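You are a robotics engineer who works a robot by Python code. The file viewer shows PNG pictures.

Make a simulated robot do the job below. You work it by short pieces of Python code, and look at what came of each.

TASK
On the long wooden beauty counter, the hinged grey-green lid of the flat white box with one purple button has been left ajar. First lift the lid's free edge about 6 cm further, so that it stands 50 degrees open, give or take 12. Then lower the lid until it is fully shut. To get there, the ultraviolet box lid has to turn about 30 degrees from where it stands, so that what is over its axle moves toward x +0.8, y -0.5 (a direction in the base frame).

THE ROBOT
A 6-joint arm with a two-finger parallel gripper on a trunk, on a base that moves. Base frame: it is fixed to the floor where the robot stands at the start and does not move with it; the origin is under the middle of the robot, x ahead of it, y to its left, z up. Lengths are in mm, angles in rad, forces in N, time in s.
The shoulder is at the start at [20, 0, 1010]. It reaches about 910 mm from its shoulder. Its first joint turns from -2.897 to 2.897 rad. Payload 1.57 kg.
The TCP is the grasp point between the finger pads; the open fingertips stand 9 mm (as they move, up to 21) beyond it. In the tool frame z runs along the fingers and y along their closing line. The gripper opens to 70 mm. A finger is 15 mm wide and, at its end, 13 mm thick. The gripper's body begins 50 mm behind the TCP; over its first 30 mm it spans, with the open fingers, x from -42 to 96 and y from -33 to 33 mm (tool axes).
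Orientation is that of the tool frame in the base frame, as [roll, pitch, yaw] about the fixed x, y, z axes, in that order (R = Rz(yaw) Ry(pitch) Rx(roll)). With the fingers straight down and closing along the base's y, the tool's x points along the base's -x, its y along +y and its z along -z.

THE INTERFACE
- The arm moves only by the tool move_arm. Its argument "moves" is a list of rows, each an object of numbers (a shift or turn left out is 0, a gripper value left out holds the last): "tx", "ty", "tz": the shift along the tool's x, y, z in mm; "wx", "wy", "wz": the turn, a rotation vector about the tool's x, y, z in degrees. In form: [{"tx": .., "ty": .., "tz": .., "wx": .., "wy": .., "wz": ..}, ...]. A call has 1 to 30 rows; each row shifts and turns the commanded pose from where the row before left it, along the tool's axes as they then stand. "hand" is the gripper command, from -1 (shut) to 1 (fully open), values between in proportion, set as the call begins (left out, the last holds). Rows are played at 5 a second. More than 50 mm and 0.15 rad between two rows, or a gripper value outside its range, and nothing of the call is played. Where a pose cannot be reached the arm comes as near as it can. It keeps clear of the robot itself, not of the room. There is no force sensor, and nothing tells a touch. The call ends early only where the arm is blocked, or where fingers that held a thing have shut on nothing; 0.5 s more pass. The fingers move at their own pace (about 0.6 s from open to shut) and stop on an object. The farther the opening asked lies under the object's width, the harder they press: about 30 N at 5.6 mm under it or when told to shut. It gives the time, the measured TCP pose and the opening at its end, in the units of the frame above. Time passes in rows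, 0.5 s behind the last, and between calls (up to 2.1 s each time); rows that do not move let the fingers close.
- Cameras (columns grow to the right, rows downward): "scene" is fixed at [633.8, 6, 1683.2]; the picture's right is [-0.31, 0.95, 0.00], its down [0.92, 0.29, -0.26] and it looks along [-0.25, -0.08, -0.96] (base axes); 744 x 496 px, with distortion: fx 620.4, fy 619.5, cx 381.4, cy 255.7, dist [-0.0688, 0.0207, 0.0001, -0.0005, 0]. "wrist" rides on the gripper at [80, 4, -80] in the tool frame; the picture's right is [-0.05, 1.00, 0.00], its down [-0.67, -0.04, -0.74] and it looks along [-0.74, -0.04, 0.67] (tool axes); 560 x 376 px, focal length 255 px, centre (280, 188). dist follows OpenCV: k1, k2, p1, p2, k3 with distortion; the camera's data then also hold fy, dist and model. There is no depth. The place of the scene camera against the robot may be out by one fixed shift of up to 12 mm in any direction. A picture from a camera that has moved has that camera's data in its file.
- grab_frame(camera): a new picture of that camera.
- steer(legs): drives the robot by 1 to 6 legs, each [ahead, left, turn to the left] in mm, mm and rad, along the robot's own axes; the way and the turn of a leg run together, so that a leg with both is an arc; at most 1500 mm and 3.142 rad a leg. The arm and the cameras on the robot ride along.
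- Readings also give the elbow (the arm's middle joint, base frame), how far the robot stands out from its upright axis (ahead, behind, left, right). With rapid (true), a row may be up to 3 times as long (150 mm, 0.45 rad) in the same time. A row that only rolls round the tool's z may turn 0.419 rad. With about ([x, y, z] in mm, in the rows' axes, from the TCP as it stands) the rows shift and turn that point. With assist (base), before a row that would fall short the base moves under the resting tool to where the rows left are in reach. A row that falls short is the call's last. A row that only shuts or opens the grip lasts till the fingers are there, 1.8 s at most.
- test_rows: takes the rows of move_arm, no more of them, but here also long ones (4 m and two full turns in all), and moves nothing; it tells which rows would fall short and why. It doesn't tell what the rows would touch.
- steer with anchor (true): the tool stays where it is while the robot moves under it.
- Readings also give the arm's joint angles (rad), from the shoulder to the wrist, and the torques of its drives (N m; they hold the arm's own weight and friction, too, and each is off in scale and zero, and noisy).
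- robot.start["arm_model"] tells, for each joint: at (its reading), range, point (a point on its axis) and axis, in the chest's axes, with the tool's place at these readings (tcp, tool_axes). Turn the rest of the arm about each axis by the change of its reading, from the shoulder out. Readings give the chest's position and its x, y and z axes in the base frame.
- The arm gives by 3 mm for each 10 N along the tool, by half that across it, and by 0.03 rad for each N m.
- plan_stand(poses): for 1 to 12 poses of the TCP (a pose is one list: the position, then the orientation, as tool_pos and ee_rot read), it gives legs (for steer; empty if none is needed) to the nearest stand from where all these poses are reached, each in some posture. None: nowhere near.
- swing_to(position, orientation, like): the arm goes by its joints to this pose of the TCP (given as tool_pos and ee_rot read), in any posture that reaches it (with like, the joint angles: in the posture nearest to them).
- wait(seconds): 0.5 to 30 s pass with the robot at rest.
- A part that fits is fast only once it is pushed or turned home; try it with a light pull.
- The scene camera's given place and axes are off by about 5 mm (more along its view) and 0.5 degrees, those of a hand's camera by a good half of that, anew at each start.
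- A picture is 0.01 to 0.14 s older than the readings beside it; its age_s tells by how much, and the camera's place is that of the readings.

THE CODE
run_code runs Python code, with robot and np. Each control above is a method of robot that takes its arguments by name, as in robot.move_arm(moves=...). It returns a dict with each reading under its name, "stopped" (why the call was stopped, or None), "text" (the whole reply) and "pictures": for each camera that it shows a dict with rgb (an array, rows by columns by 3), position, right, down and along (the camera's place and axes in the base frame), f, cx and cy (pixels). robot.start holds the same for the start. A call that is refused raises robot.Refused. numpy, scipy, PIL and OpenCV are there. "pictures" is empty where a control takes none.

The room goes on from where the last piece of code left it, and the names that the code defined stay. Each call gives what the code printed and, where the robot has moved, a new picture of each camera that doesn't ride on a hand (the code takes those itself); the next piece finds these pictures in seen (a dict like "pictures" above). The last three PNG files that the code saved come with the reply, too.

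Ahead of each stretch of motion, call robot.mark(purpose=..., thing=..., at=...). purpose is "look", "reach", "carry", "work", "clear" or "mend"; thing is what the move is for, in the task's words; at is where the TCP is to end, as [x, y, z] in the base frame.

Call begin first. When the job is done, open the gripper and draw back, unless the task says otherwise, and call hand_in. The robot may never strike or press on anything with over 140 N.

Request:
begin()

```text
The code runs in /workdir/runs/start0.
time: 0.0
tool_pos: [346.7, -204.2, 1131.2]
ee_rot: [-3.14, -0.001, -3.141]
width: 69.5
joint angles: [0.56, -0.028, 0.0, 1.841, 0.0, 1.33, -0.56]
joint torques: [-0.15, -9.94, -0.71, -7.71, -0.09, 0.13, 0.1]
elbow: [43.3, -13.8, 1373.9]
robot x, y, heading: [0.1, 1.5, -0.003]
stands out: [400.0, 375.0, 321.0, 322.0]
chest position: [-0.1, 0.8, 1008.8]
chest axes: [[1.0, 0.0, -0.0007], [0.0, 1.0, -0.0001], [0.0007, 0.0001, 1.0]]
at 0 s; pictures: scene
```

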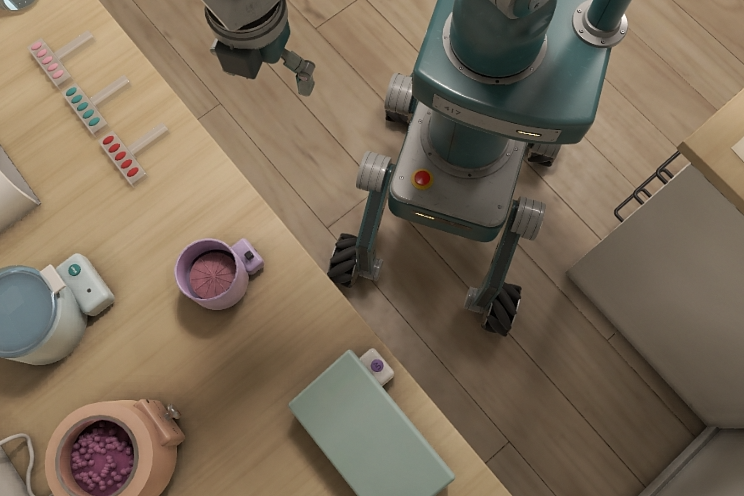

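```python
from PIL import Image
print({k:v for k,v in robot.start.items() if k!='pictures'})
s=robot.grab_frame(camera='scene'); w=robot.grab_frame(camera='wrist')
print(s.keys())
S=s['pictures']['scene']; W=w['pictures']['wrist']
print({k:v for k,v in S.items() if k!='rgb'});print({k:v for k,v in W.items() if k!='rgb'})
Image.fromarray(S['rgb']).crop((260,316,500,496)).resize((1200,900),Image.BICUBIC).save('s0crop.png')
Image.fromarray(W['rgb']).resize((1120,752),Image.BICUBIC).save('w0.png')
Image.fromarray(S['rgb']).resize((1488,992),Image.BICUBIC).save('s0.png')
```

```text
{'stopped': None, 'text': 'time: 0.0\ntool_pos: [346.7, -204.2, 1131.2]\nee_rot: [-3.14, -0.001, -3.141]\nwidth: 69.5\njoint angles: [0.56, -0.028, 0.0, 1.841, 0.0, 1.33, -0.56]\njoint torques: [-0.15, -9.94, -0.71, -7.71, -0.09, 0.13, 0.1]\nelbow: [43.3, -13.8, 1373.9]\nrobot x, y, heading: [0.1, 1.5, -0.003]\nstands out: [400.0, 375.0, 321.0, 322.0]\nchest position: [-0.1, 0.8, 1008.8]\nchest axes: [[1.0, 0.0, -0.0007], [0.0, 1.0, -0.0001], [0.0007, 0.0001, 1.0]]', 'time': 0.0, 'tool_pos': [346.7, -204.2, 1131.2], 'ee_rot': [-3.14, -0.001, -3.141], 'width': 69.5, 'joint angles': [0.56, -0.028, 0.0, 1.841, 0.0, 1.33, -0.56], 'joint torques': [-0.15, -9.94, -0.71, -7.71, -0.09, 0.13, 0.1], 'elbow': [43.3, -13.8, 1373.9], 'robot x, y, heading': [0.1, 1.5, -0.003], 'stands out': [400.0, 375.0, 321.0, 322.0], 'chest position': [-0.1, 0.8, 1008.8], 'chest axes': [[1.0, 0.0, -0.0007], [0.0, 1.0, -0.0001], [0.0007, 0.0001, 1.0]], 'arm_model': {'at': [0.56043, -0.0288, 0.0, 1.8408, -0.00017, 1.32942, -0.56008], 'range': [[-2.86234, 2.86234], [-1.46608, 2.05949], [0.0, 0.0], [0.03491, 2.56563], [-2.86234, 2.86234], [-2.00713, 2.00713], [-3.00197, 3.00197]], 'point': [[19.4, -0.1, -166.4], [19.3, -0.1, 1.1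], [16.6, 1.5, 109.7], [42.4, -14.8, 364.2], [144.3, -78.8, 373.9], [344.5, -204.3, 315.9], [344.5, -204.4, 245.9]], 'axis': [[0.0007, 0.0001, -1.0], [0.5315, 0.8471, 0.0005], [0.0, 0.0, 0.0], [0.5315, 0.8471, 0.0005], [0.8227, -0.5161, -0.2384], [0.5315, 0.8471, 0.0003], [0.0008, -0.0001, -1.0]], 'slides': [False, False, False, False, False, False, False], 'tcp': [344.6, -204.4, 124.8], 'tool_axes': [[-1.0, 0.0002, -0.0008], [0.0002, 1.0, -0.0001], [0.0008, -0.0001, -1.0]]}}
dict_keys(['stopped', 'text', 'taken', 'pictures'])
{'position': array([ 633.8,    6. , 1683.2]), 'right': array([-0.3053,  0.9523,  0.    ]), 'down': array([ 0.9185,  0.2945, -0.2638]), 'along': array([-0.2512, -0.0806, -0.9646]), 'f': 620.4, 'cx': 381.4, 'cy': 255.7, 'fy': 619.5, 'dist': array([-0.0688,  0.0207,  0.0001, -0.0005,  0.    ]), 'model': 'radial', 'age_s': 0.045}
{'position': array([ 265.2, -199.1, 1211.5]), 'right': array([5.160e-02, 9.987e-01, 6.000e-04]), 'down': array([ 0.6675, -0.035 ,  0.7438]), 'along': array([ 0.7428, -0.0379, -0.6684]), 'f': 255.3, 'cx': 280.0, 'cy': 188.0, 'age_s': 0.047}
at 0 s; pictures: s0crop.png, w0.png, s0.png
```

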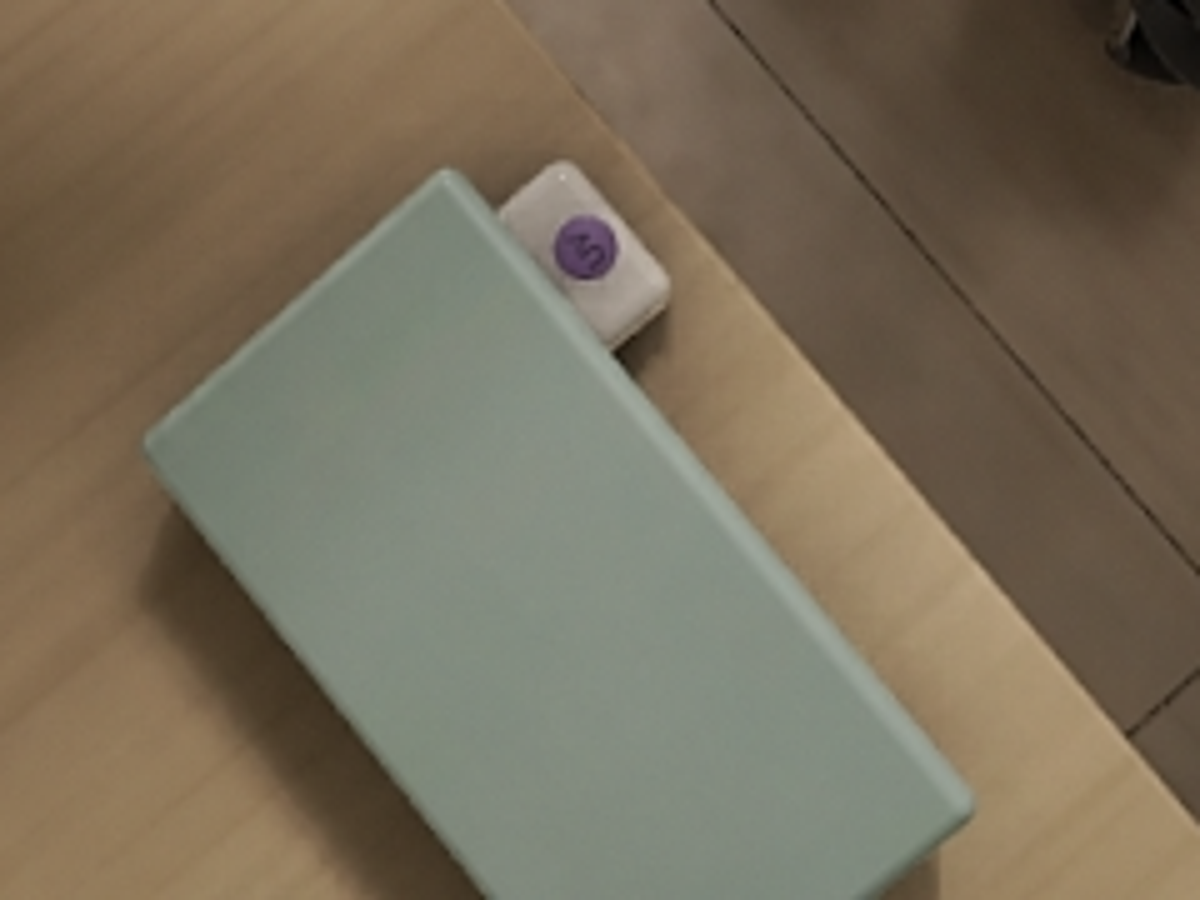

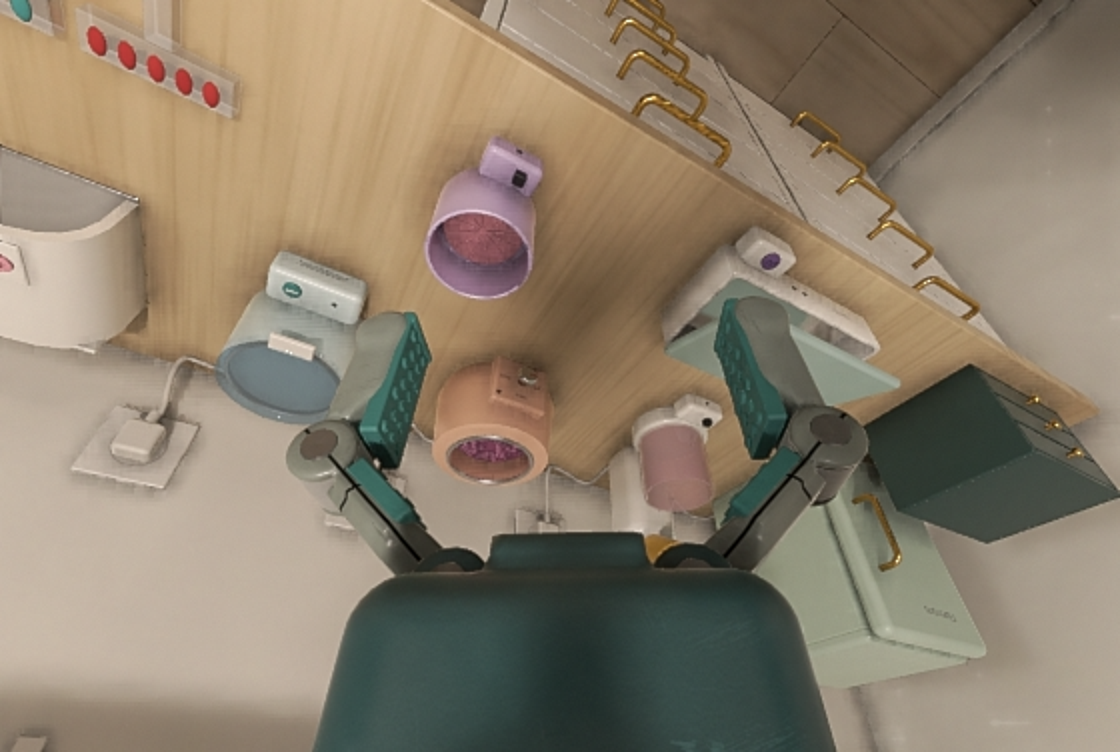

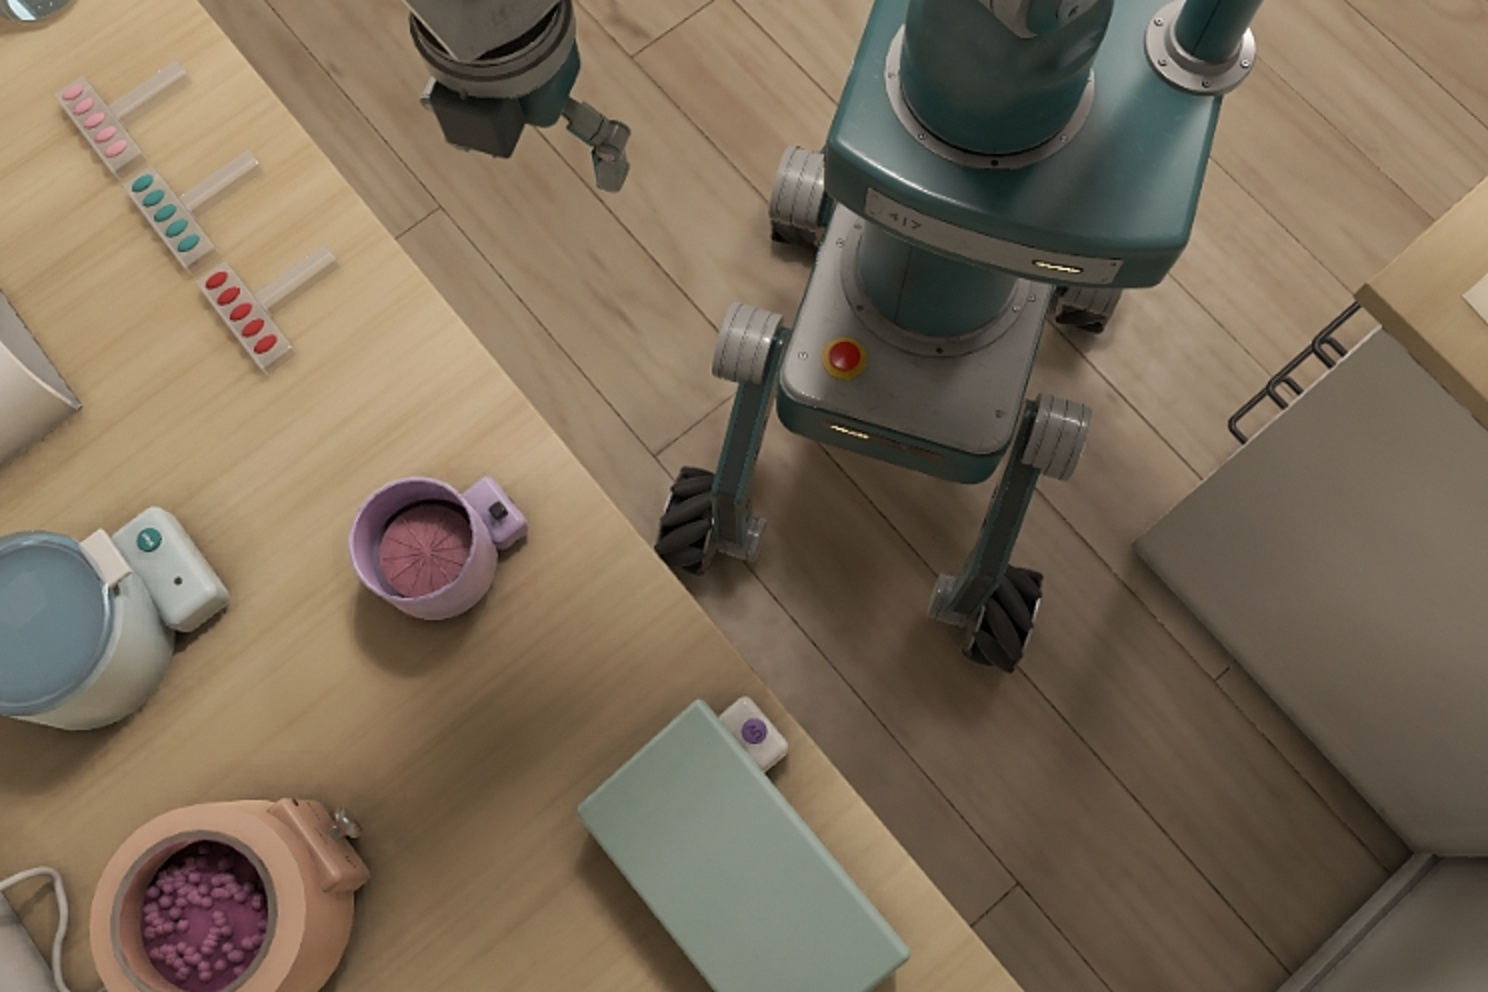

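```python
import cv2
from scipy.spatial.transform import Rotation as Rot
def ray(C,u,v):
    if 'dist' in C:
        K=np.array([[C['f'],0,C['cx']],[0,C['fy'],C['cy']],[0,0,1]])
        x,y=cv2.undistortPoints(np.array([[[u,v]]],float),K,np.array(C['dist']))[0,0]
    else:
        x,y=(u-C['cx'])/C['f'],(v-C['cy'])/C['f']
    d=C['right']*x+C['down']*y+C['along']
    return np.array(C['position'],float),d/np.linalg.norm(d)
def proj(C,P):
    P=np.atleast_2d(P)-C['position']
    x=P@C['right']/(P@C['along']);y=P@C['down']/(P@C['along'])
    if 'dist' in C:
        k1,k2,p1,p2,k3=C['dist'];r2=x*x+y*y;g=1+k1*r2+k2*r2**2+k3*r2**3
        x,y=x*g+2*p1*x*y+p2*(r2+2*x*x),y*g+p1*(r2+2*y*y)+2*p2*x*y
    return np.c_[C['cx']+C['f']*x,C['cy']+C.get('fy',C['f'])*y]
def tri(*obs):
    A=np.zeros((3,3));b=np.zeros(3);rs=[ray(*o) for o in obs]
    for p,d in rs:
        M=np.eye(3)-np.outer(d,d);A+=M;b+=M@p
    X=np.linalg.solve(A,b)
    return X.round(1),[round(float(np.linalg.norm(np.cross(X-p,d))),1) for p,d in rs]
def atz(C,u,v,z):
    p,d=ray(C,u,v);return p+d*(z-p[2])/d[2]
def crop(C,box,k,name,grid=10):
    im=np.array(Image.fromarray(C['rgb']).crop(box).resize(((box[2]-box[0])*k,(box[3]-box[1])*k),Image.BICUBIC))
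    for u in range((box[0]//grid+1)*grid,box[2],grid):
        x=int((u-box[0]+.5)*k);cv2.line(im,(x,0),(x,8),(255,255,0),1);cv2.putText(im,str(u),(x-14,22),0,.42,(255,255,0),1)
    for v in range((box[1]//grid+1)*grid,box[3],grid):
        y=int((v-box[1]+.5)*k);cv2.line(im,(0,y),(8,y),(255,255,0),1);cv2.putText(im,str(v),(10,y+4),0,.42,(255,255,0),1)
    Image.fromarray(im).save(name)
S0,W0=S,W
crop(W,(320,100,470,215),8,'a.png')
```

```text
at 0 s; pictures: a.png
```

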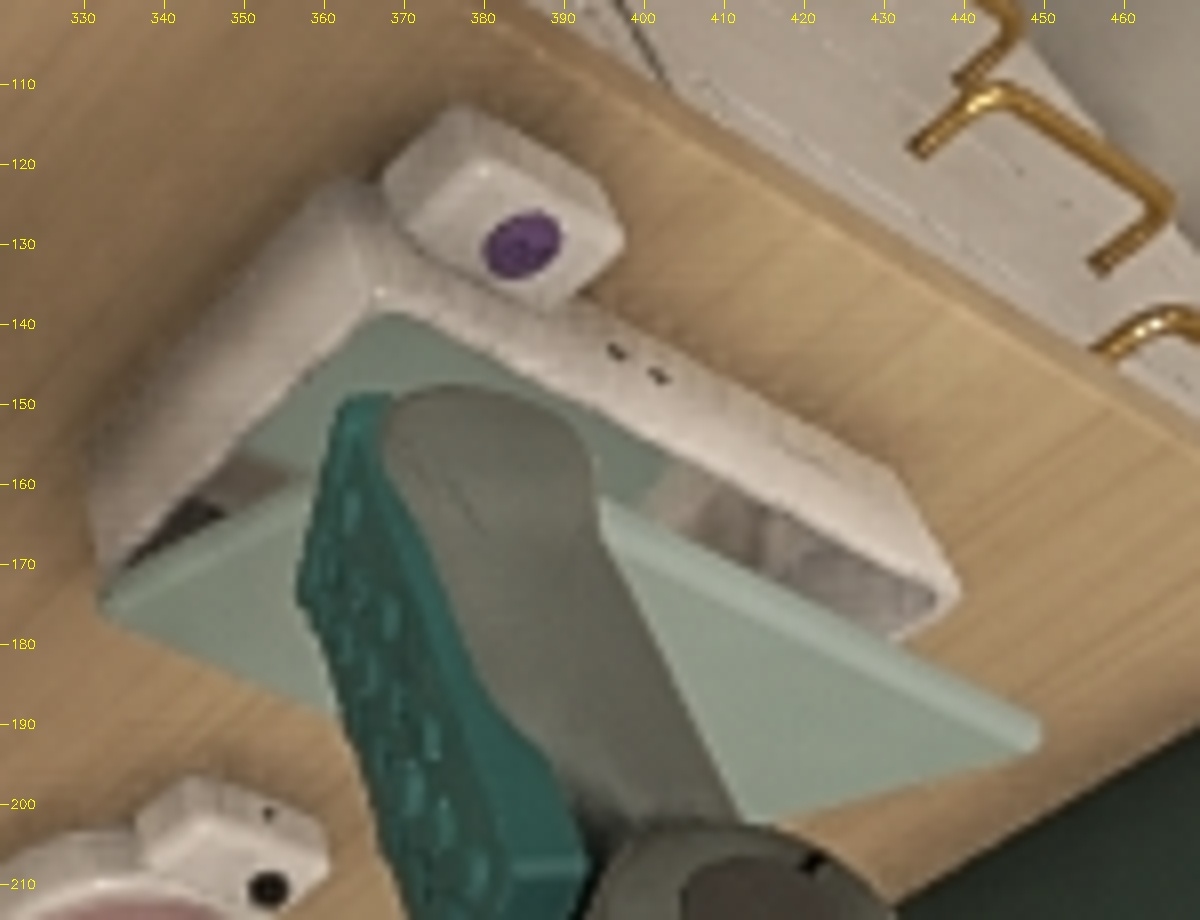

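```python
print('button',tri((S,376.7,365),(W,384.8,130.2)))
print('front far top',tri((S,453.5,476.5),(W,448.8,193)))
print('back near top',tri((S,288.8,404),(W,332.5,176)))
print('pad corner1',tri((S,372,349.5),(W,380,120.5)))
print('pad corner2',tri((S,392.5,372.5),(W,397,129.5)))
print('purple cup switch',tri((S,249,255),(W,259.5,89)))
print('teal btn',tri((S,74,269.5),(W,145.7,144.7)))
print('red nail',tri((S,132.3,171.3),(W,105,47)))
print('red nail',tri((S,107.6,139.7),(W,48,20)))
crop(S,(270,330,470,496),6,'a.png')
```

```text
button (array([557.7, -21.8, 814.6]), [3.4, 3.4])
front far top (array([665.1, 112.1, 881.9]), [2.8, 2.8])
back near top (array([ 645. , -114.5,  843.7]), [4.3, 4.3])
pad corner1 (array([538.7, -34.5, 811. ]), [3.8, 3.8])
pad corner2 (array([560.4,   2.3, 810.6]), [3.6, 3.6])
purple cup switch (array([ 464.9, -246.1,  816.1]), [3.9, 3.9])
teal btn (array([ 566.1, -482.4,  816.2]), [5.1, 5.1])
red nail (array([ 393.9, -471.5,  801.3]), [4.5, 4.5])
red nail (array([ 356.1, -533.6,  798.4]), [4.5, 4.5])
at 0 s; pictures: a.png
```

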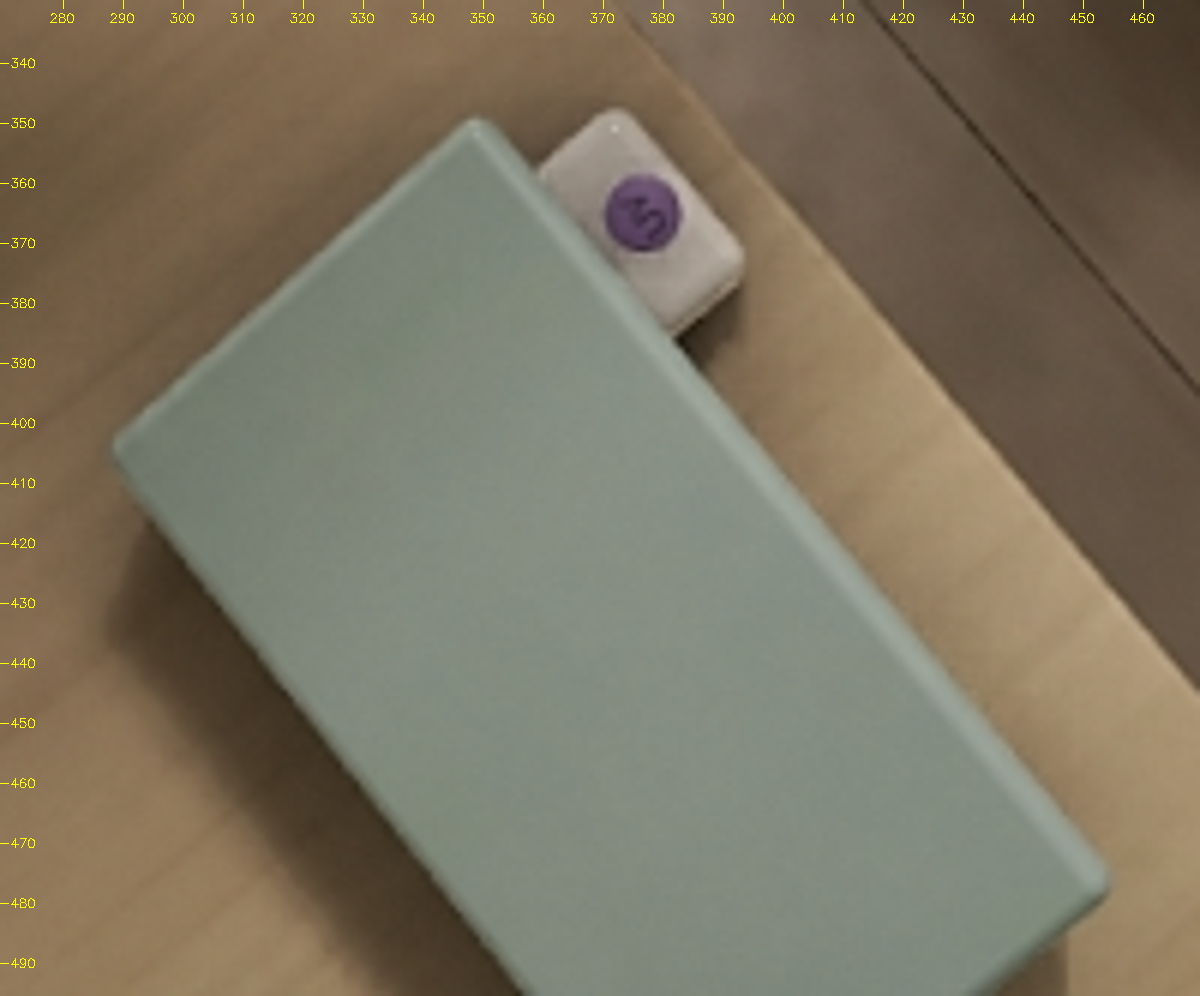

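```python
Ff=atz(S,453.5,476.5,882);Fn=atz(S,349,350.3,882);Bn=atz(S,288.8,404,843.7)
print(Ff,Fn,Bn,np.linalg.norm(Ff-Fn),np.linalg.norm(Bn-Fn))
a=(Ff-Fn)/np.linalg.norm(Ff-Fn);Z=np.array([0,0,1.]);d=np.cross(a,Z);print(a,d,(Bn-Fn)@a,(Bn-Fn)@d)
e1=atz(S,100,0,792);e2=atz(S,511,495,792);print(e1,e2,(e2-e1)/np.linalg.norm(e2-e1),(e1-Fn)@d,(e2-Fn)@d)
def Rtool(tilt):
    t=np.radians(tilt);z=d*np.cos(t)-Z*np.sin(t);y=a;x=np.cross(y,z);return np.c_[x,y,z]
def rows_for(poses,p0,R0):
    rows=[]
    for p,R in poses:
        t=R0.T@(p-p0);wv=np.degrees(Rot.from_matrix(R0.T@R).as_rotvec())
        rows.append(dict(tx=float(t[0]),ty=float(t[1]),tz=float(t[2]),wx=float(wv[0]),wy=float(wv[1]),wz=float(wv[2])));p0,R0=p,R
    return rows
cp=np.array(robot.start['tool_pos']);cR=Rot.from_euler('xyz',robot.start['ee_rot']).as_matrix()
M=(Ff+Fn)/2
R45=Rtool(45)
ins=M-Z*22-d*10-R45[:,2]*8
pre=ins-R45[:,2]*80
print(M,ins,pre,R45)
print(robot.test_rows(moves=rows_for([(pre,R45),(ins,R45),(ins+Z*55+d*35,Rtool(55)),(ins+Z*100+d*35,Rtool(70)),(ins+Z*80+d*70,Rtool(75)),(ins+d*25,Rtool(75))],cp,cR))['text'])
```

```text
[666.65281649 109.72245674 882.        ] [558.27009471 -62.05222713 882.        ] [ 646.54907935 -118.59087296  843.7       ] 203.10922282508764 111.60953186031075
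[0.53361792 0.84572567 0.        ] [ 0.84572567 -0.53361792  0.        ] -0.7089357219641146 104.82983836780369
[ 113.82719195 -670.17634756  792.        ] [670.17800652 203.19825629 792.        ] [0.53726514 0.8434134  0.        ] -51.37084184364349 -46.89901838044731
[612.4614556   23.83511481 882.        ] [599.22005203  32.18989286 865.65685425] [551.37858344  62.37588106 922.22539674] [[-0.59801836  0.53361792  0.59801836]
 [ 0.37732485  0.84572567 -0.37732485]
 [-0.70710678  0.         -0.70710678]]
every row is in reach
at 0 s; pictures: scene
```

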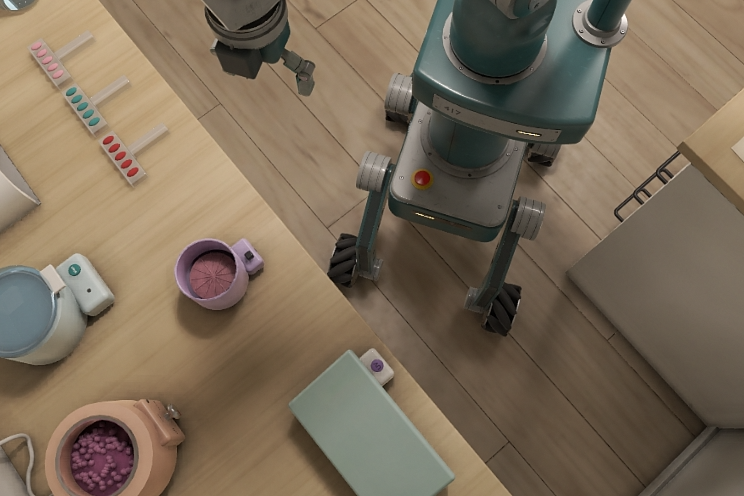

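```python
from scipy.spatial.transform import Slerp
def play(poses,**kw):
    global cp,cR
    rows=rows_for(poses,cp,cR)
    r=robot.move_arm(moves=rows,**kw)
    cp,cR=poses[-1]
    print(r['text']);print('stopped',r['stopped'],'cmd',cp.round(1),'err',(np.array(r['tool_pos'])-cp).round(1),np.degrees(Rot.from_matrix(cR.T@Rot.from_euler('xyz',r['ee_rot']).as_matrix()).as_rotvec()).round(2))
    return r
def ease(n):
    t=np.arange(1,n+1)/n;return t*t*(3-2*t)
pre=ins-R45[:,2]*75
c=pre-R45[:,2]*90
sl=Slerp([0,1],Rot.from_matrix([cR,R45]))
poses=[((1-t)**2*cp+2*t*(1-t)*c+t*t*pre,sl(t).as_matrix()) for t in ease(17)]
rows=rows_for(poses,cp,cR)
print(max(np.linalg.norm([r['tx'],r['ty'],r['tz']]) for r in rows),robot.test_rows(moves=rows)['text'])
robot.mark(purpose='reach',thing='free edge of the grey-green lid',at=pre.round(1).tolist())
r1=play(poses,hand=-1)
W1=robot.grab_frame(camera='wrist')['pictures']['wrist']
crop(W1,(0,0,560,376),2,'w.png',grid=40)
```

```text
43.59627922457756 every row is in reach
time: 4.6
tool_pos: [552.8, 60.8, 921.4]
ee_rot: [3.141, 0.786, 2.584]
width: 0.0
joint angles: [-0.304, 0.447, 0.0, 2.047, -1.461, 0.571, 2.131]
joint torques: [0.13, -16.91, -0.59, -6.18, -0.44, 0.62, 0.08]
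elbow: [202.4, 56.1, 1320.6]
joints allow a turn about the tool's z of: [0.873, -5.061]
robot x, y, heading: [0.1, 1.5, -0.003]
stands out: [575.0, 374.0, 321.0, 322.0]
chest position: [2.0, 1.6, 1009.6]
chest axes: [[1.0, 0.0, -0.0013], [0.0, 1.0, -0.0012], [0.0013, 0.0012, 1.0]]
stopped None cmd [554.4  60.5 918.7] err [-1.6  0.3  2.7] [-0.25 -0.03 -0.21]
at 5 s; pictures: scene, w.png
```

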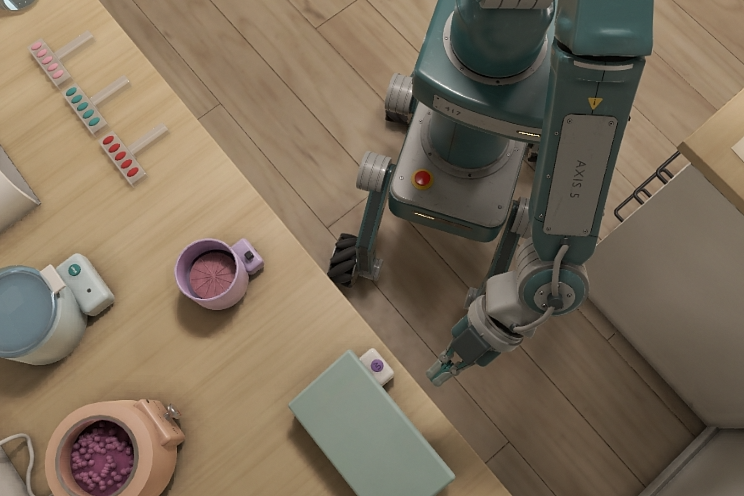

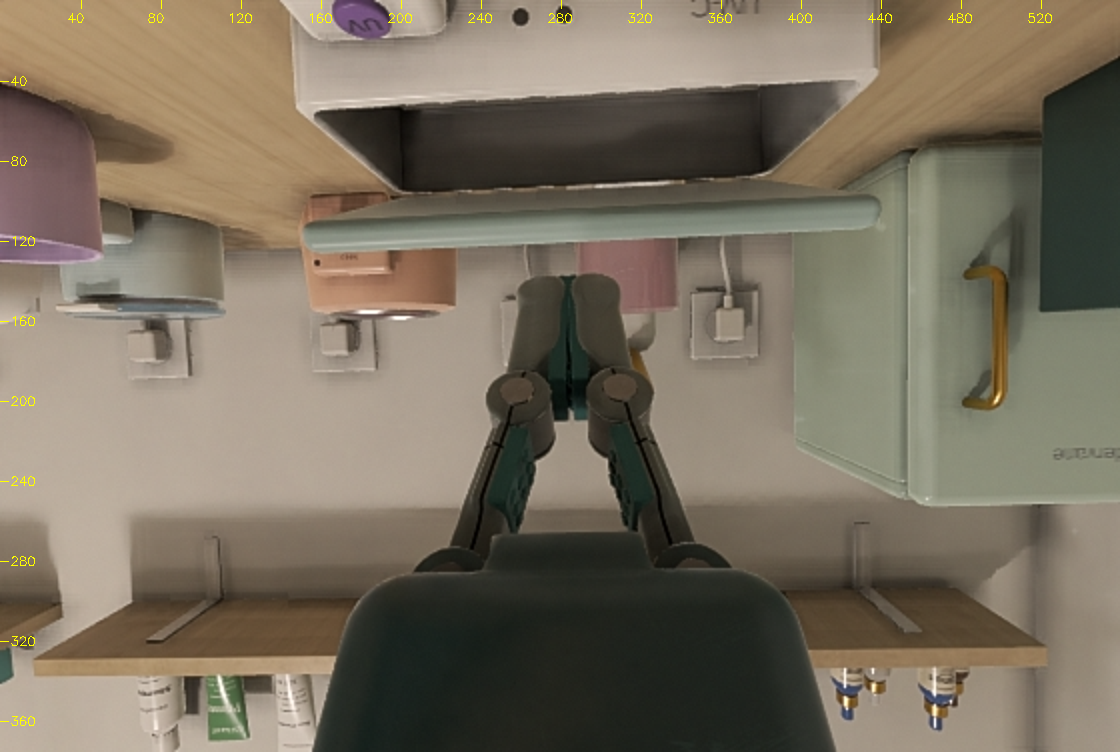

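```python
crop(W1,(135,0,285,135),7,'a.png');crop(W1,(310,0,460,135),7,'b.png')
print({k:v for k,v in W1.items() if k!='rgb'})
S1=seen['scene'];crop(S1,(400,300,520,400),8,'c.png')
print(proj(W1,[Fn,Ff,Bn]))
tp=np.array(r1['tool_pos']);tR=Rot.from_euler('xyz',r1['ee_rot']).as_matrix()
for L in (0,9,15,21): print(L,proj(W1,tp+tR@np.array([7.5,0,L])),proj(S1,tp+tR@np.array([-7.5,0,L])))
```

```text
{'position': array([458.1, 124. , 920.5]), 'right': array([0.5603, 0.8275, 0.0377]), 'down': array([-0.0654, -0.0012,  0.9978]), 'along': array([ 0.8257, -0.5615,  0.0535]), 'f': 255.3, 'cx': 280.0, 'cy': 188.0, 'age_s': 0.052}
[[143.07567032 126.29413656]
 [428.4375755  113.43083493]
 [192.99351836 109.32294846]]
0 [[280.93754968 163.86760416]] [[441.89218558 375.59987211]]
9 [[280.89880122 150.16611665]] [[437.4767304  379.43938128]]
15 [[280.87515952 141.80638952]] [[434.56591866 381.96936018]]
21 [[280.85306906 133.99518543]] [[431.68101164 384.47592301]]
at 5 s; pictures: a.png, b.png, c.png
```

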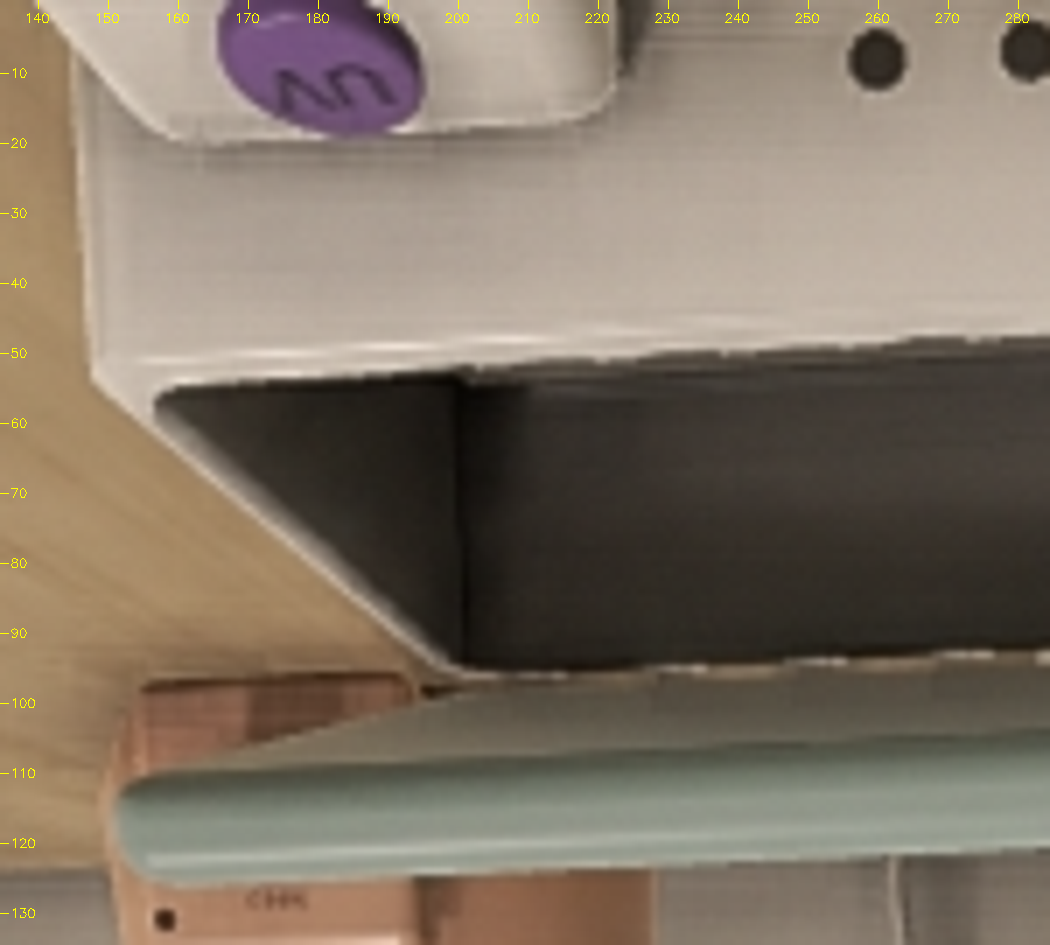

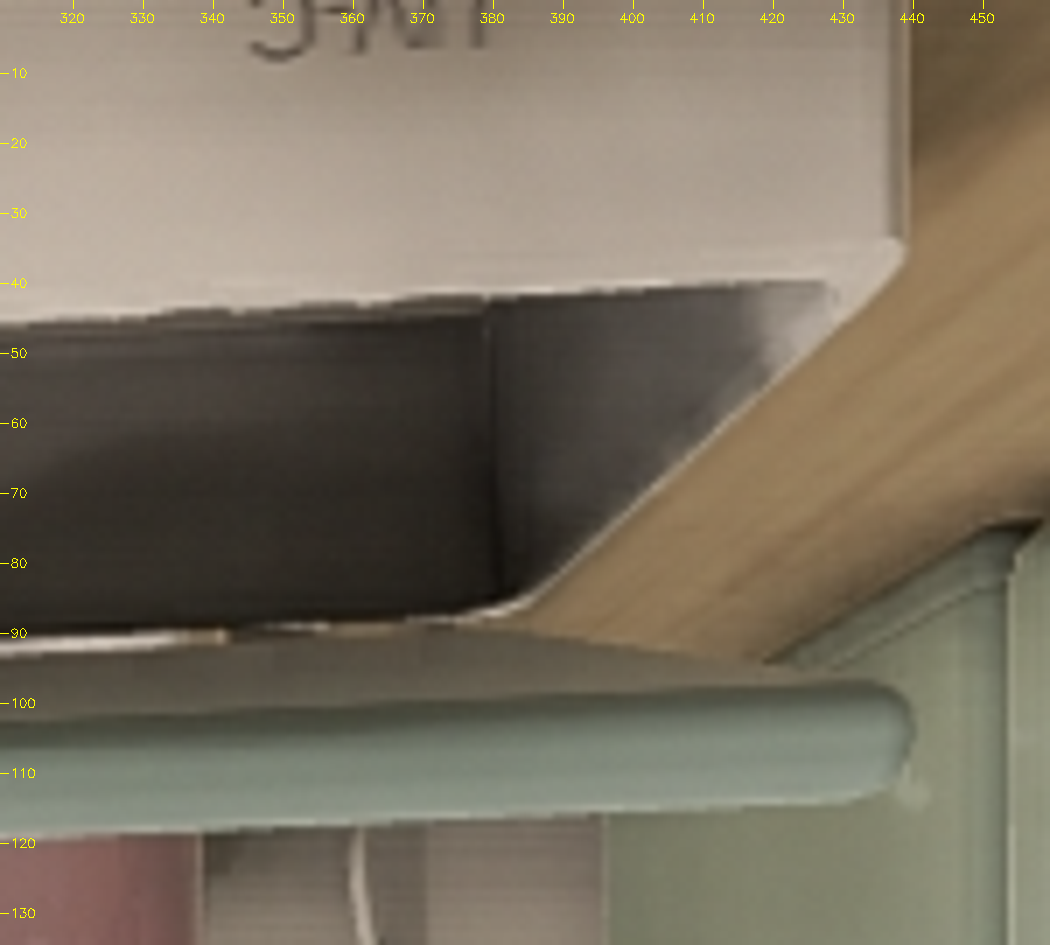

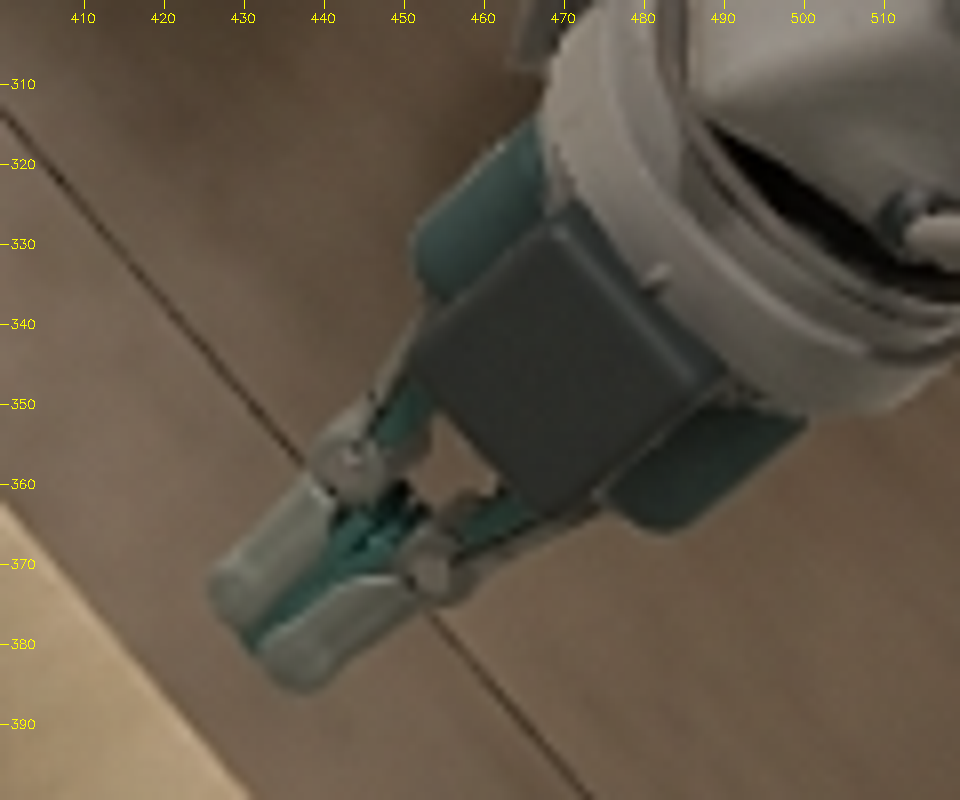

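```python
tipw=tp+tR@np.array([-7.5,0,20])
p,dd=ray(S1,431.3,379.5);off=(tipw-p)-dd*((tipw-p)@dd);print('scene shift',off)
def fixS(S): 
    S=dict(S);S['position']=np.array(S0['position'])+off;return S
Sc=fixS(S0)
def loc(X): X=np.array(X);return np.array([(X-M)@d,(X-M)@a,X[2]]).round(1)
def T(n,*o):
    X,e=tri(*o);print(n,X,loc(X),e);return X
T('button',(W0,384.8,130.2),(W1,180.5,9.5))
T('button3',(W0,384.8,130.2),(W1,180.5,9.5),(Sc,376.7,365))
T('rim near',(W0,366.5,135.5),(W1,149,52))
T('rim far',(W0,439.5,173),(W1,438,35))
T('lid far',(W0,449,191.5),(W1,439,105))
T('lid far S',(Sc,454,476),(W1,439,105))
T('lid near S',(Sc,349.5,349),(W1,152.5,117))
T('lid near top S',(Sc,348.7,351.5),(W1,156,123))
T('lid back near',(Sc,288.8,404),(W0,332.5,175.5))
T('rim back near',(W0,332.5,171),(W1,198,96))
for z in (832,835,838):
    print(z,[loc(atz(W1,u,v,z)) for u,v in [(148,53),(439,35),(198,96),(384,87)]])
def atd(C,u,v,D):
    p,r=ray(C,u,v);return p+r*(D-(p-M)@d)/(r@d)
print([loc(atd(W1,u,v,2)) for u,v in [(162,125.8),(428,114.3),(162,110.8),(428,97.2)]])
```

```text
scene shift [ 4.93862874  2.64721817 -0.30121993]
button [560.1 -17.3 813.6] [-22.3 -62.7 813.6] [2.8, 2.8]
button3 [562.4 -19.5 812. ] [-19.2 -63.4 812. ] [4.6, 2.3, 3.2]
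rim near [559.4 -54.6 828.7] [ -3.  -94.6 828.7] [3.0, 3.0]
rim far [658.1 115.2 833.1] [-10.2 101.6 833.1] [1.4, 1.4]
lid far [663.4 116.2 878.2] [ -6.2 105.3 878.2] [0.2, 0.2]
lid far S [671.1 114.7 876.3] [  1.1 108.1 876.3] [1.2, 1.2]
lid near S [562.2 -59.  875.3] [  1.7 -96.9 875.3] [1.6, 1.6]
lid near top S [565.4 -59.  879.1] [  4.4 -95.2 879.1] [0.9, 0.9]
lid back near [ 650.1 -112.9  837.2] [104.8 -95.6 837.2] [4.2, 4.2]
rim back near [ 644.4 -108.1  830.1] [ 97.4 -94.5 830.1] [1.8, 1.8]
832 [array([ -2.9, -93. , 832. ]), array([ -5.5, 105.8, 832. ]), array([ 96.2, -92.8, 832. ]), array([ 96.5, 107.4, 832. ])]
835 [array([ -9. , -89.8, 835. ]), array([-11.5, 102.3, 835. ]), array([ 86.7, -89.6, 835. ]), array([ 87. , 103.8, 835. ])]
838 [array([-15.2, -86.5, 838. ]), array([-17.6,  98.8, 838. ]), array([ 77.2, -86.4, 838. ]), array([ 77.4, 100.3, 838. ])]
[array([  2. , -88.6, 881.9]), array([  2. , 102.3, 882.2]), array([  2. , -87.9, 871.1]), array([  2. , 102.4, 870.3])]
at 5 s; pictures: none, as the robot has not moved
```

```python
cp=np.array(r1['tool_pos'])
H=np.array([101.,833.]);RL=108.;LAT=4.
def P3(q): return np.array([M[0],M[1],0])+d*q[0]+a*LAT+Z*q[1]
def un(t): t=np.radians(t);return np.array([np.cos(t),-np.sin(t)]),np.array([np.sin(t),np.cos(t)])
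def lidpt(th,r,h): u,n=un(th);return H-u*r+n*h
def lift_q(th,t): u,n=un(t);return lidpt(th,RL,0)-6*u-7.5*n
q0=lift_q(16,45);print(loc(cp),q0,q0+20*un(45)[0]-7.5*un(45)[1])
poses=[(cp+(P3(q0)-cp)*t,R45) for t in (0.08,0.26,0.5,0.72,0.89,1.0)]
for f in (0.08,0.19,0.31,0.43,0.55,0.67,0.78,0.88,0.96,1.0):
    th=16+34.5*f;t=45+13*f;poses.append((P3(lift_q(th,t)),Rtool(t)))
print(robot.test_rows(moves=rows_for(poses,cp,cR))['text'])
robot.mark(purpose='reach',thing='free edge of the grey-green lid',at=poses[5][0].round(1).tolist())
r2=play(poses[:6])
W2=robot.grab_frame(camera='wrist')['pictures']['wrist'];crop(W2,(0,0,560,376),2,'w2.png',grid=40)
if r2['stopped'] is None:
    robot.mark(purpose='work',thing='lift the grey-green lid to 50 degrees',at=poses[-1][0].round(1).tolist())
    r3=play(poses[6:])
    W3=robot.grab_frame(camera='wrist')['pictures']['wrist'];crop(W3,(0,0,560,376),2,'w3.png',grid=40)
    S3=robot.grab_frame(camera='scene')['pictures']['scene'];crop(S3,(270,330,470,496),6,'s3.png')
```

```text
[-7.020e+01 -6.000e-01  9.214e+02] [-12.36220471 861.70817426] [ -3.52336994 842.26273777]
every row is in reach
time: 6.1
tool_pos: [604.1, 33.2, 861.5]
ee_rot: [-3.14, 0.786, 2.584]
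width: 0.0
joint angles: [-0.216, 0.651, 0.0, 1.904, -1.63, 0.518, 2.244]
joint torques: [0.17, -19.07, -0.64, -4.99, -0.43, 0.67, 0.15]
elbow: [263.9, 54.9, 1275.2]
joints allow a turn about the tool's z of: [0.698, -5.236]
robot x, y, heading: [0.1, 1.5, -0.003]
stands out: [627.0, 374.0, 321.0, 322.0]
chest position: [2.2, 1.5, 1009.6]
chest axes: [[1.0, 0.0, -0.0015], [0.0, 1.0, -0.0011], [0.0015, 0.0011, 1.0]]
stopped None cmd [604.1  33.8 861.7] err [-0.  -0.6 -0.2] [-0.12 -0.03 -0.21]
time: 8.4
tool_pos: [633.9, 15.4, 917.0]
ee_rot: [3.14, 0.559, 2.579]
width: 0.0
joint angles: [-0.127, 0.599, 0.0, 1.689, -0.738, 0.522, 1.279]
joint torques: [-0.1, -20.38, -0.65, -7.01, -0.6, -0.15, 0.17]
elbow: [251.6, 31.3, 1287.8]
joints allow a turn about the tool's z of: [1.745, -4.189]
robot x, y, heading: [0.1, 1.5, -0.003]
stands out: [654.0, 374.0, 321.0, 322.0]
chest position: [2.2, 1.4, 1009.6]
chest axes: [[1.0, 0.0, -0.0015], [0.0, 1.0, -0.001], [0.0015, 0.001, 1.0]]
stopped None cmd [633.8  15.1 917.4] err [ 0.1  0.3 -0.4] [-0.1  -0.03 -0.01]
at 8 s; pictures: scene, w2.png, w3.png, s3.png
```

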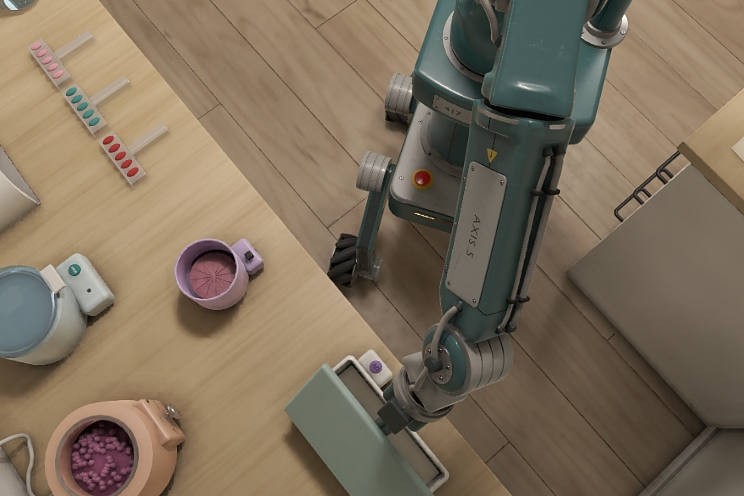

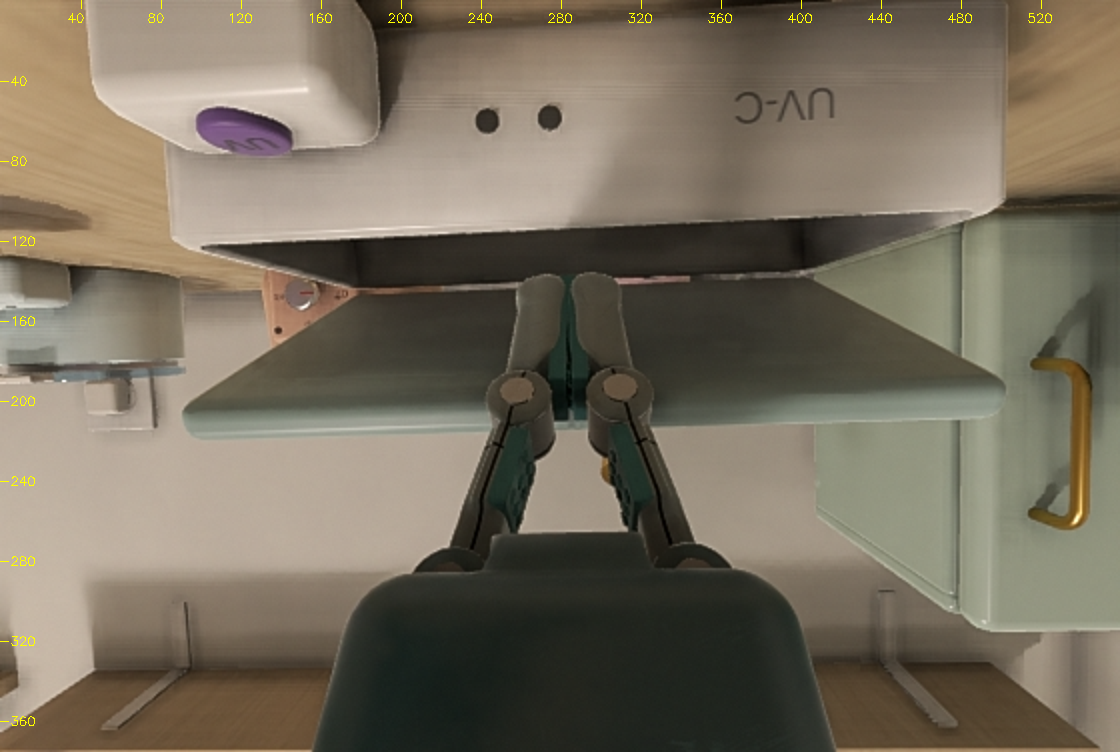

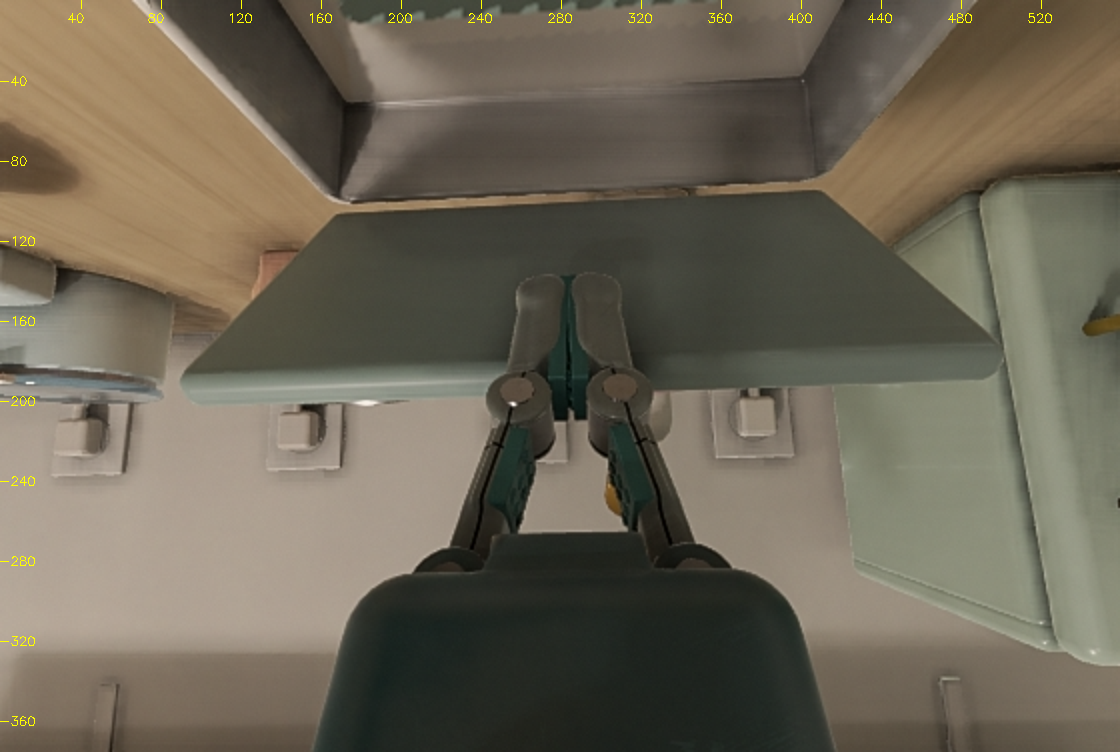

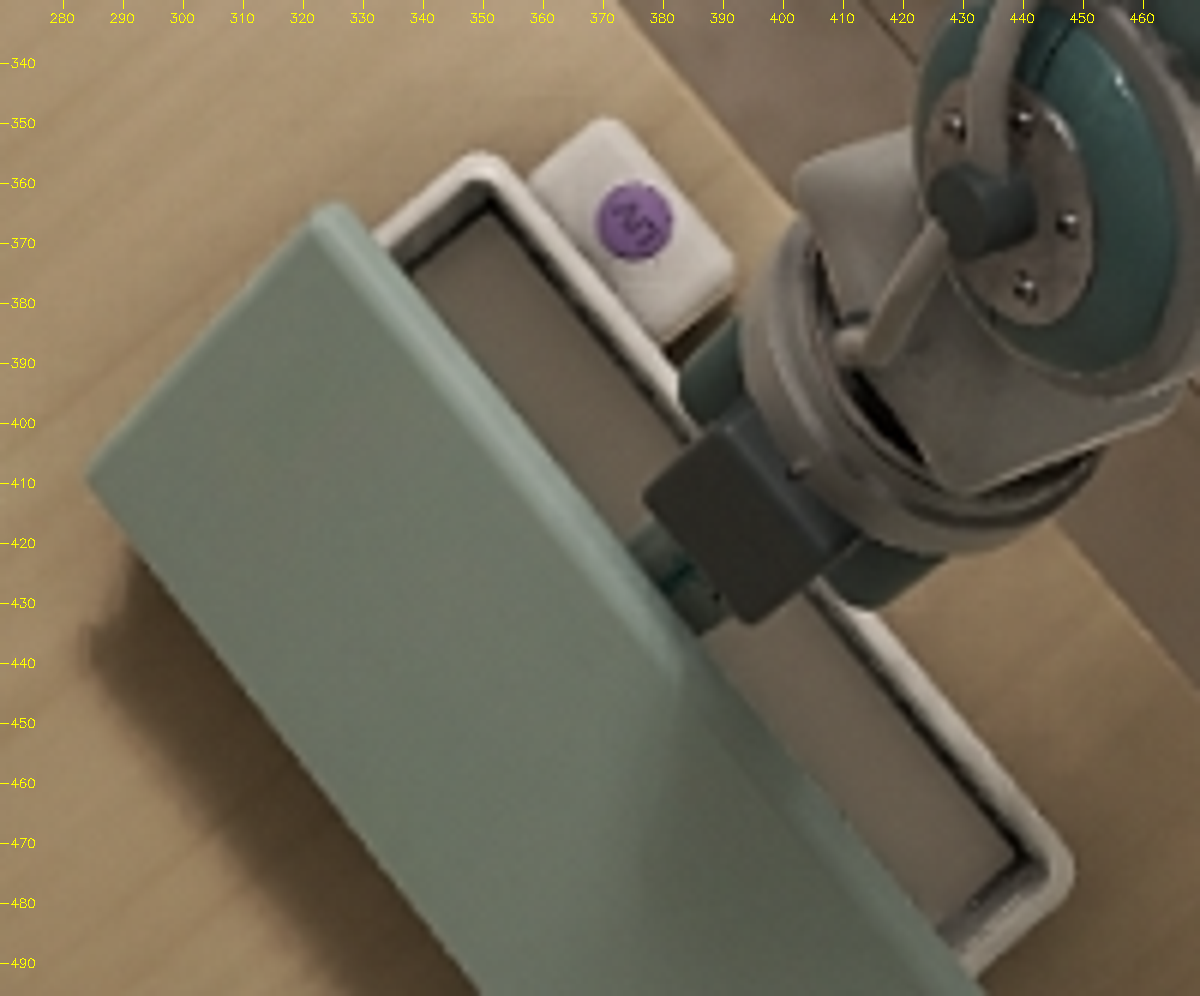

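```python
f=T('lid near front mid',(Sc,324,364.3),(W3,91,192))
ft=T('lid near front top',(Sc,322.7,366.3),(W3,95,200))
b=T('lid near back',(Sc,284.3,409),(W3,166,107))
T('lid near front before',(W1,151.5,116.5),(W2,91,208))
T('lid far front before',(W1,440,104),(W2,502,196))
T('rim near',(W1,148,53),(W2,85.5,119));T('rim far',(W1,439,35),(W2,501,102))
# use known width to range the edges
def edge(C,p1,p2,Wd):
    o,r1_=ray(C,*p1);_,r2_=ray(C,*p2)
    A=np.c_[-r1_,r2_];k=np.linalg.lstsq(A,a*Wd,rcond=None)[0]
    return loc(o+r1_*k[0]),loc(o+r2_*k[1])
for Wd in (200,204):
  print(Wd)
  for n,C,p1,p2,p3,p4 in [('W2',W2,(91,205),(502,192),(176,146.5),(404,137.5)),('W3',W3,(90.5,186),(500,172),(166.5,106.5),(411,95))]:
    e=np.mean(edge(C,p1,p2,Wd),0);g=np.mean(edge(C,p3,p4,Wd),0);print(n,e,g,np.degrees(np.arctan2(e[2]-g[2],g[0]-e[0])),np.linalg.norm(e-g))
  print('rim back',edge(W3,(168,99),(415,86),Wd))
```

```text
lid near front mid [592.9 -79.8 917.7] [ 38.8 -98.1 917.7] [0.7, 0.7]
lid near front top [595.5 -80.2 921.6] [ 41.2 -97.  921.6] [0.3, 0.3]
lid near back [ 658.8 -122.2  829.3] [117.1 -98.8 829.3] [1.2, 1.2]
lid near front before [563.1 -60.2 874. ] [  3.1 -97.4 874. ] [0.9, 0.9]
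lid far front before [678.1 116.1 874.5] [  6.3 113.1 874.5] [0.2, 0.2]
rim near [563.6 -60.1 828.1] [  3.5 -97.1 828.1] [0.8, 0.8]
rim far [674.8 115.3 827.9] [  3.9 110.6 827.9] [0.7, 0.7]
200
W2 [ -2.1   6.  871.6] [ 99.9    6.   831.65] 21.38862282781886 109.54452291191926
W3 [ 33.55   6.5  915.9 ] [104.9   6.7 835.6] 48.37753445136949 107.41951638319748
rim back (array([102.1, -91. , 830.2]), array([101.9, 109. , 830. ]))
204
W2 [4.000e-01 6.000e+00 8.718e+02] [104.4    6.   831.05] 21.39658320073969 111.69853401007553
W3 [ 36.    6.5 915.4] [108.8    6.6  833.45] 48.38382367801648 109.61593178001092
rim back (array([105.9, -92.9, 828. ]), array([105.7, 111.1, 827.7]))
at 8 s; pictures: none, as the robot has not moved
```

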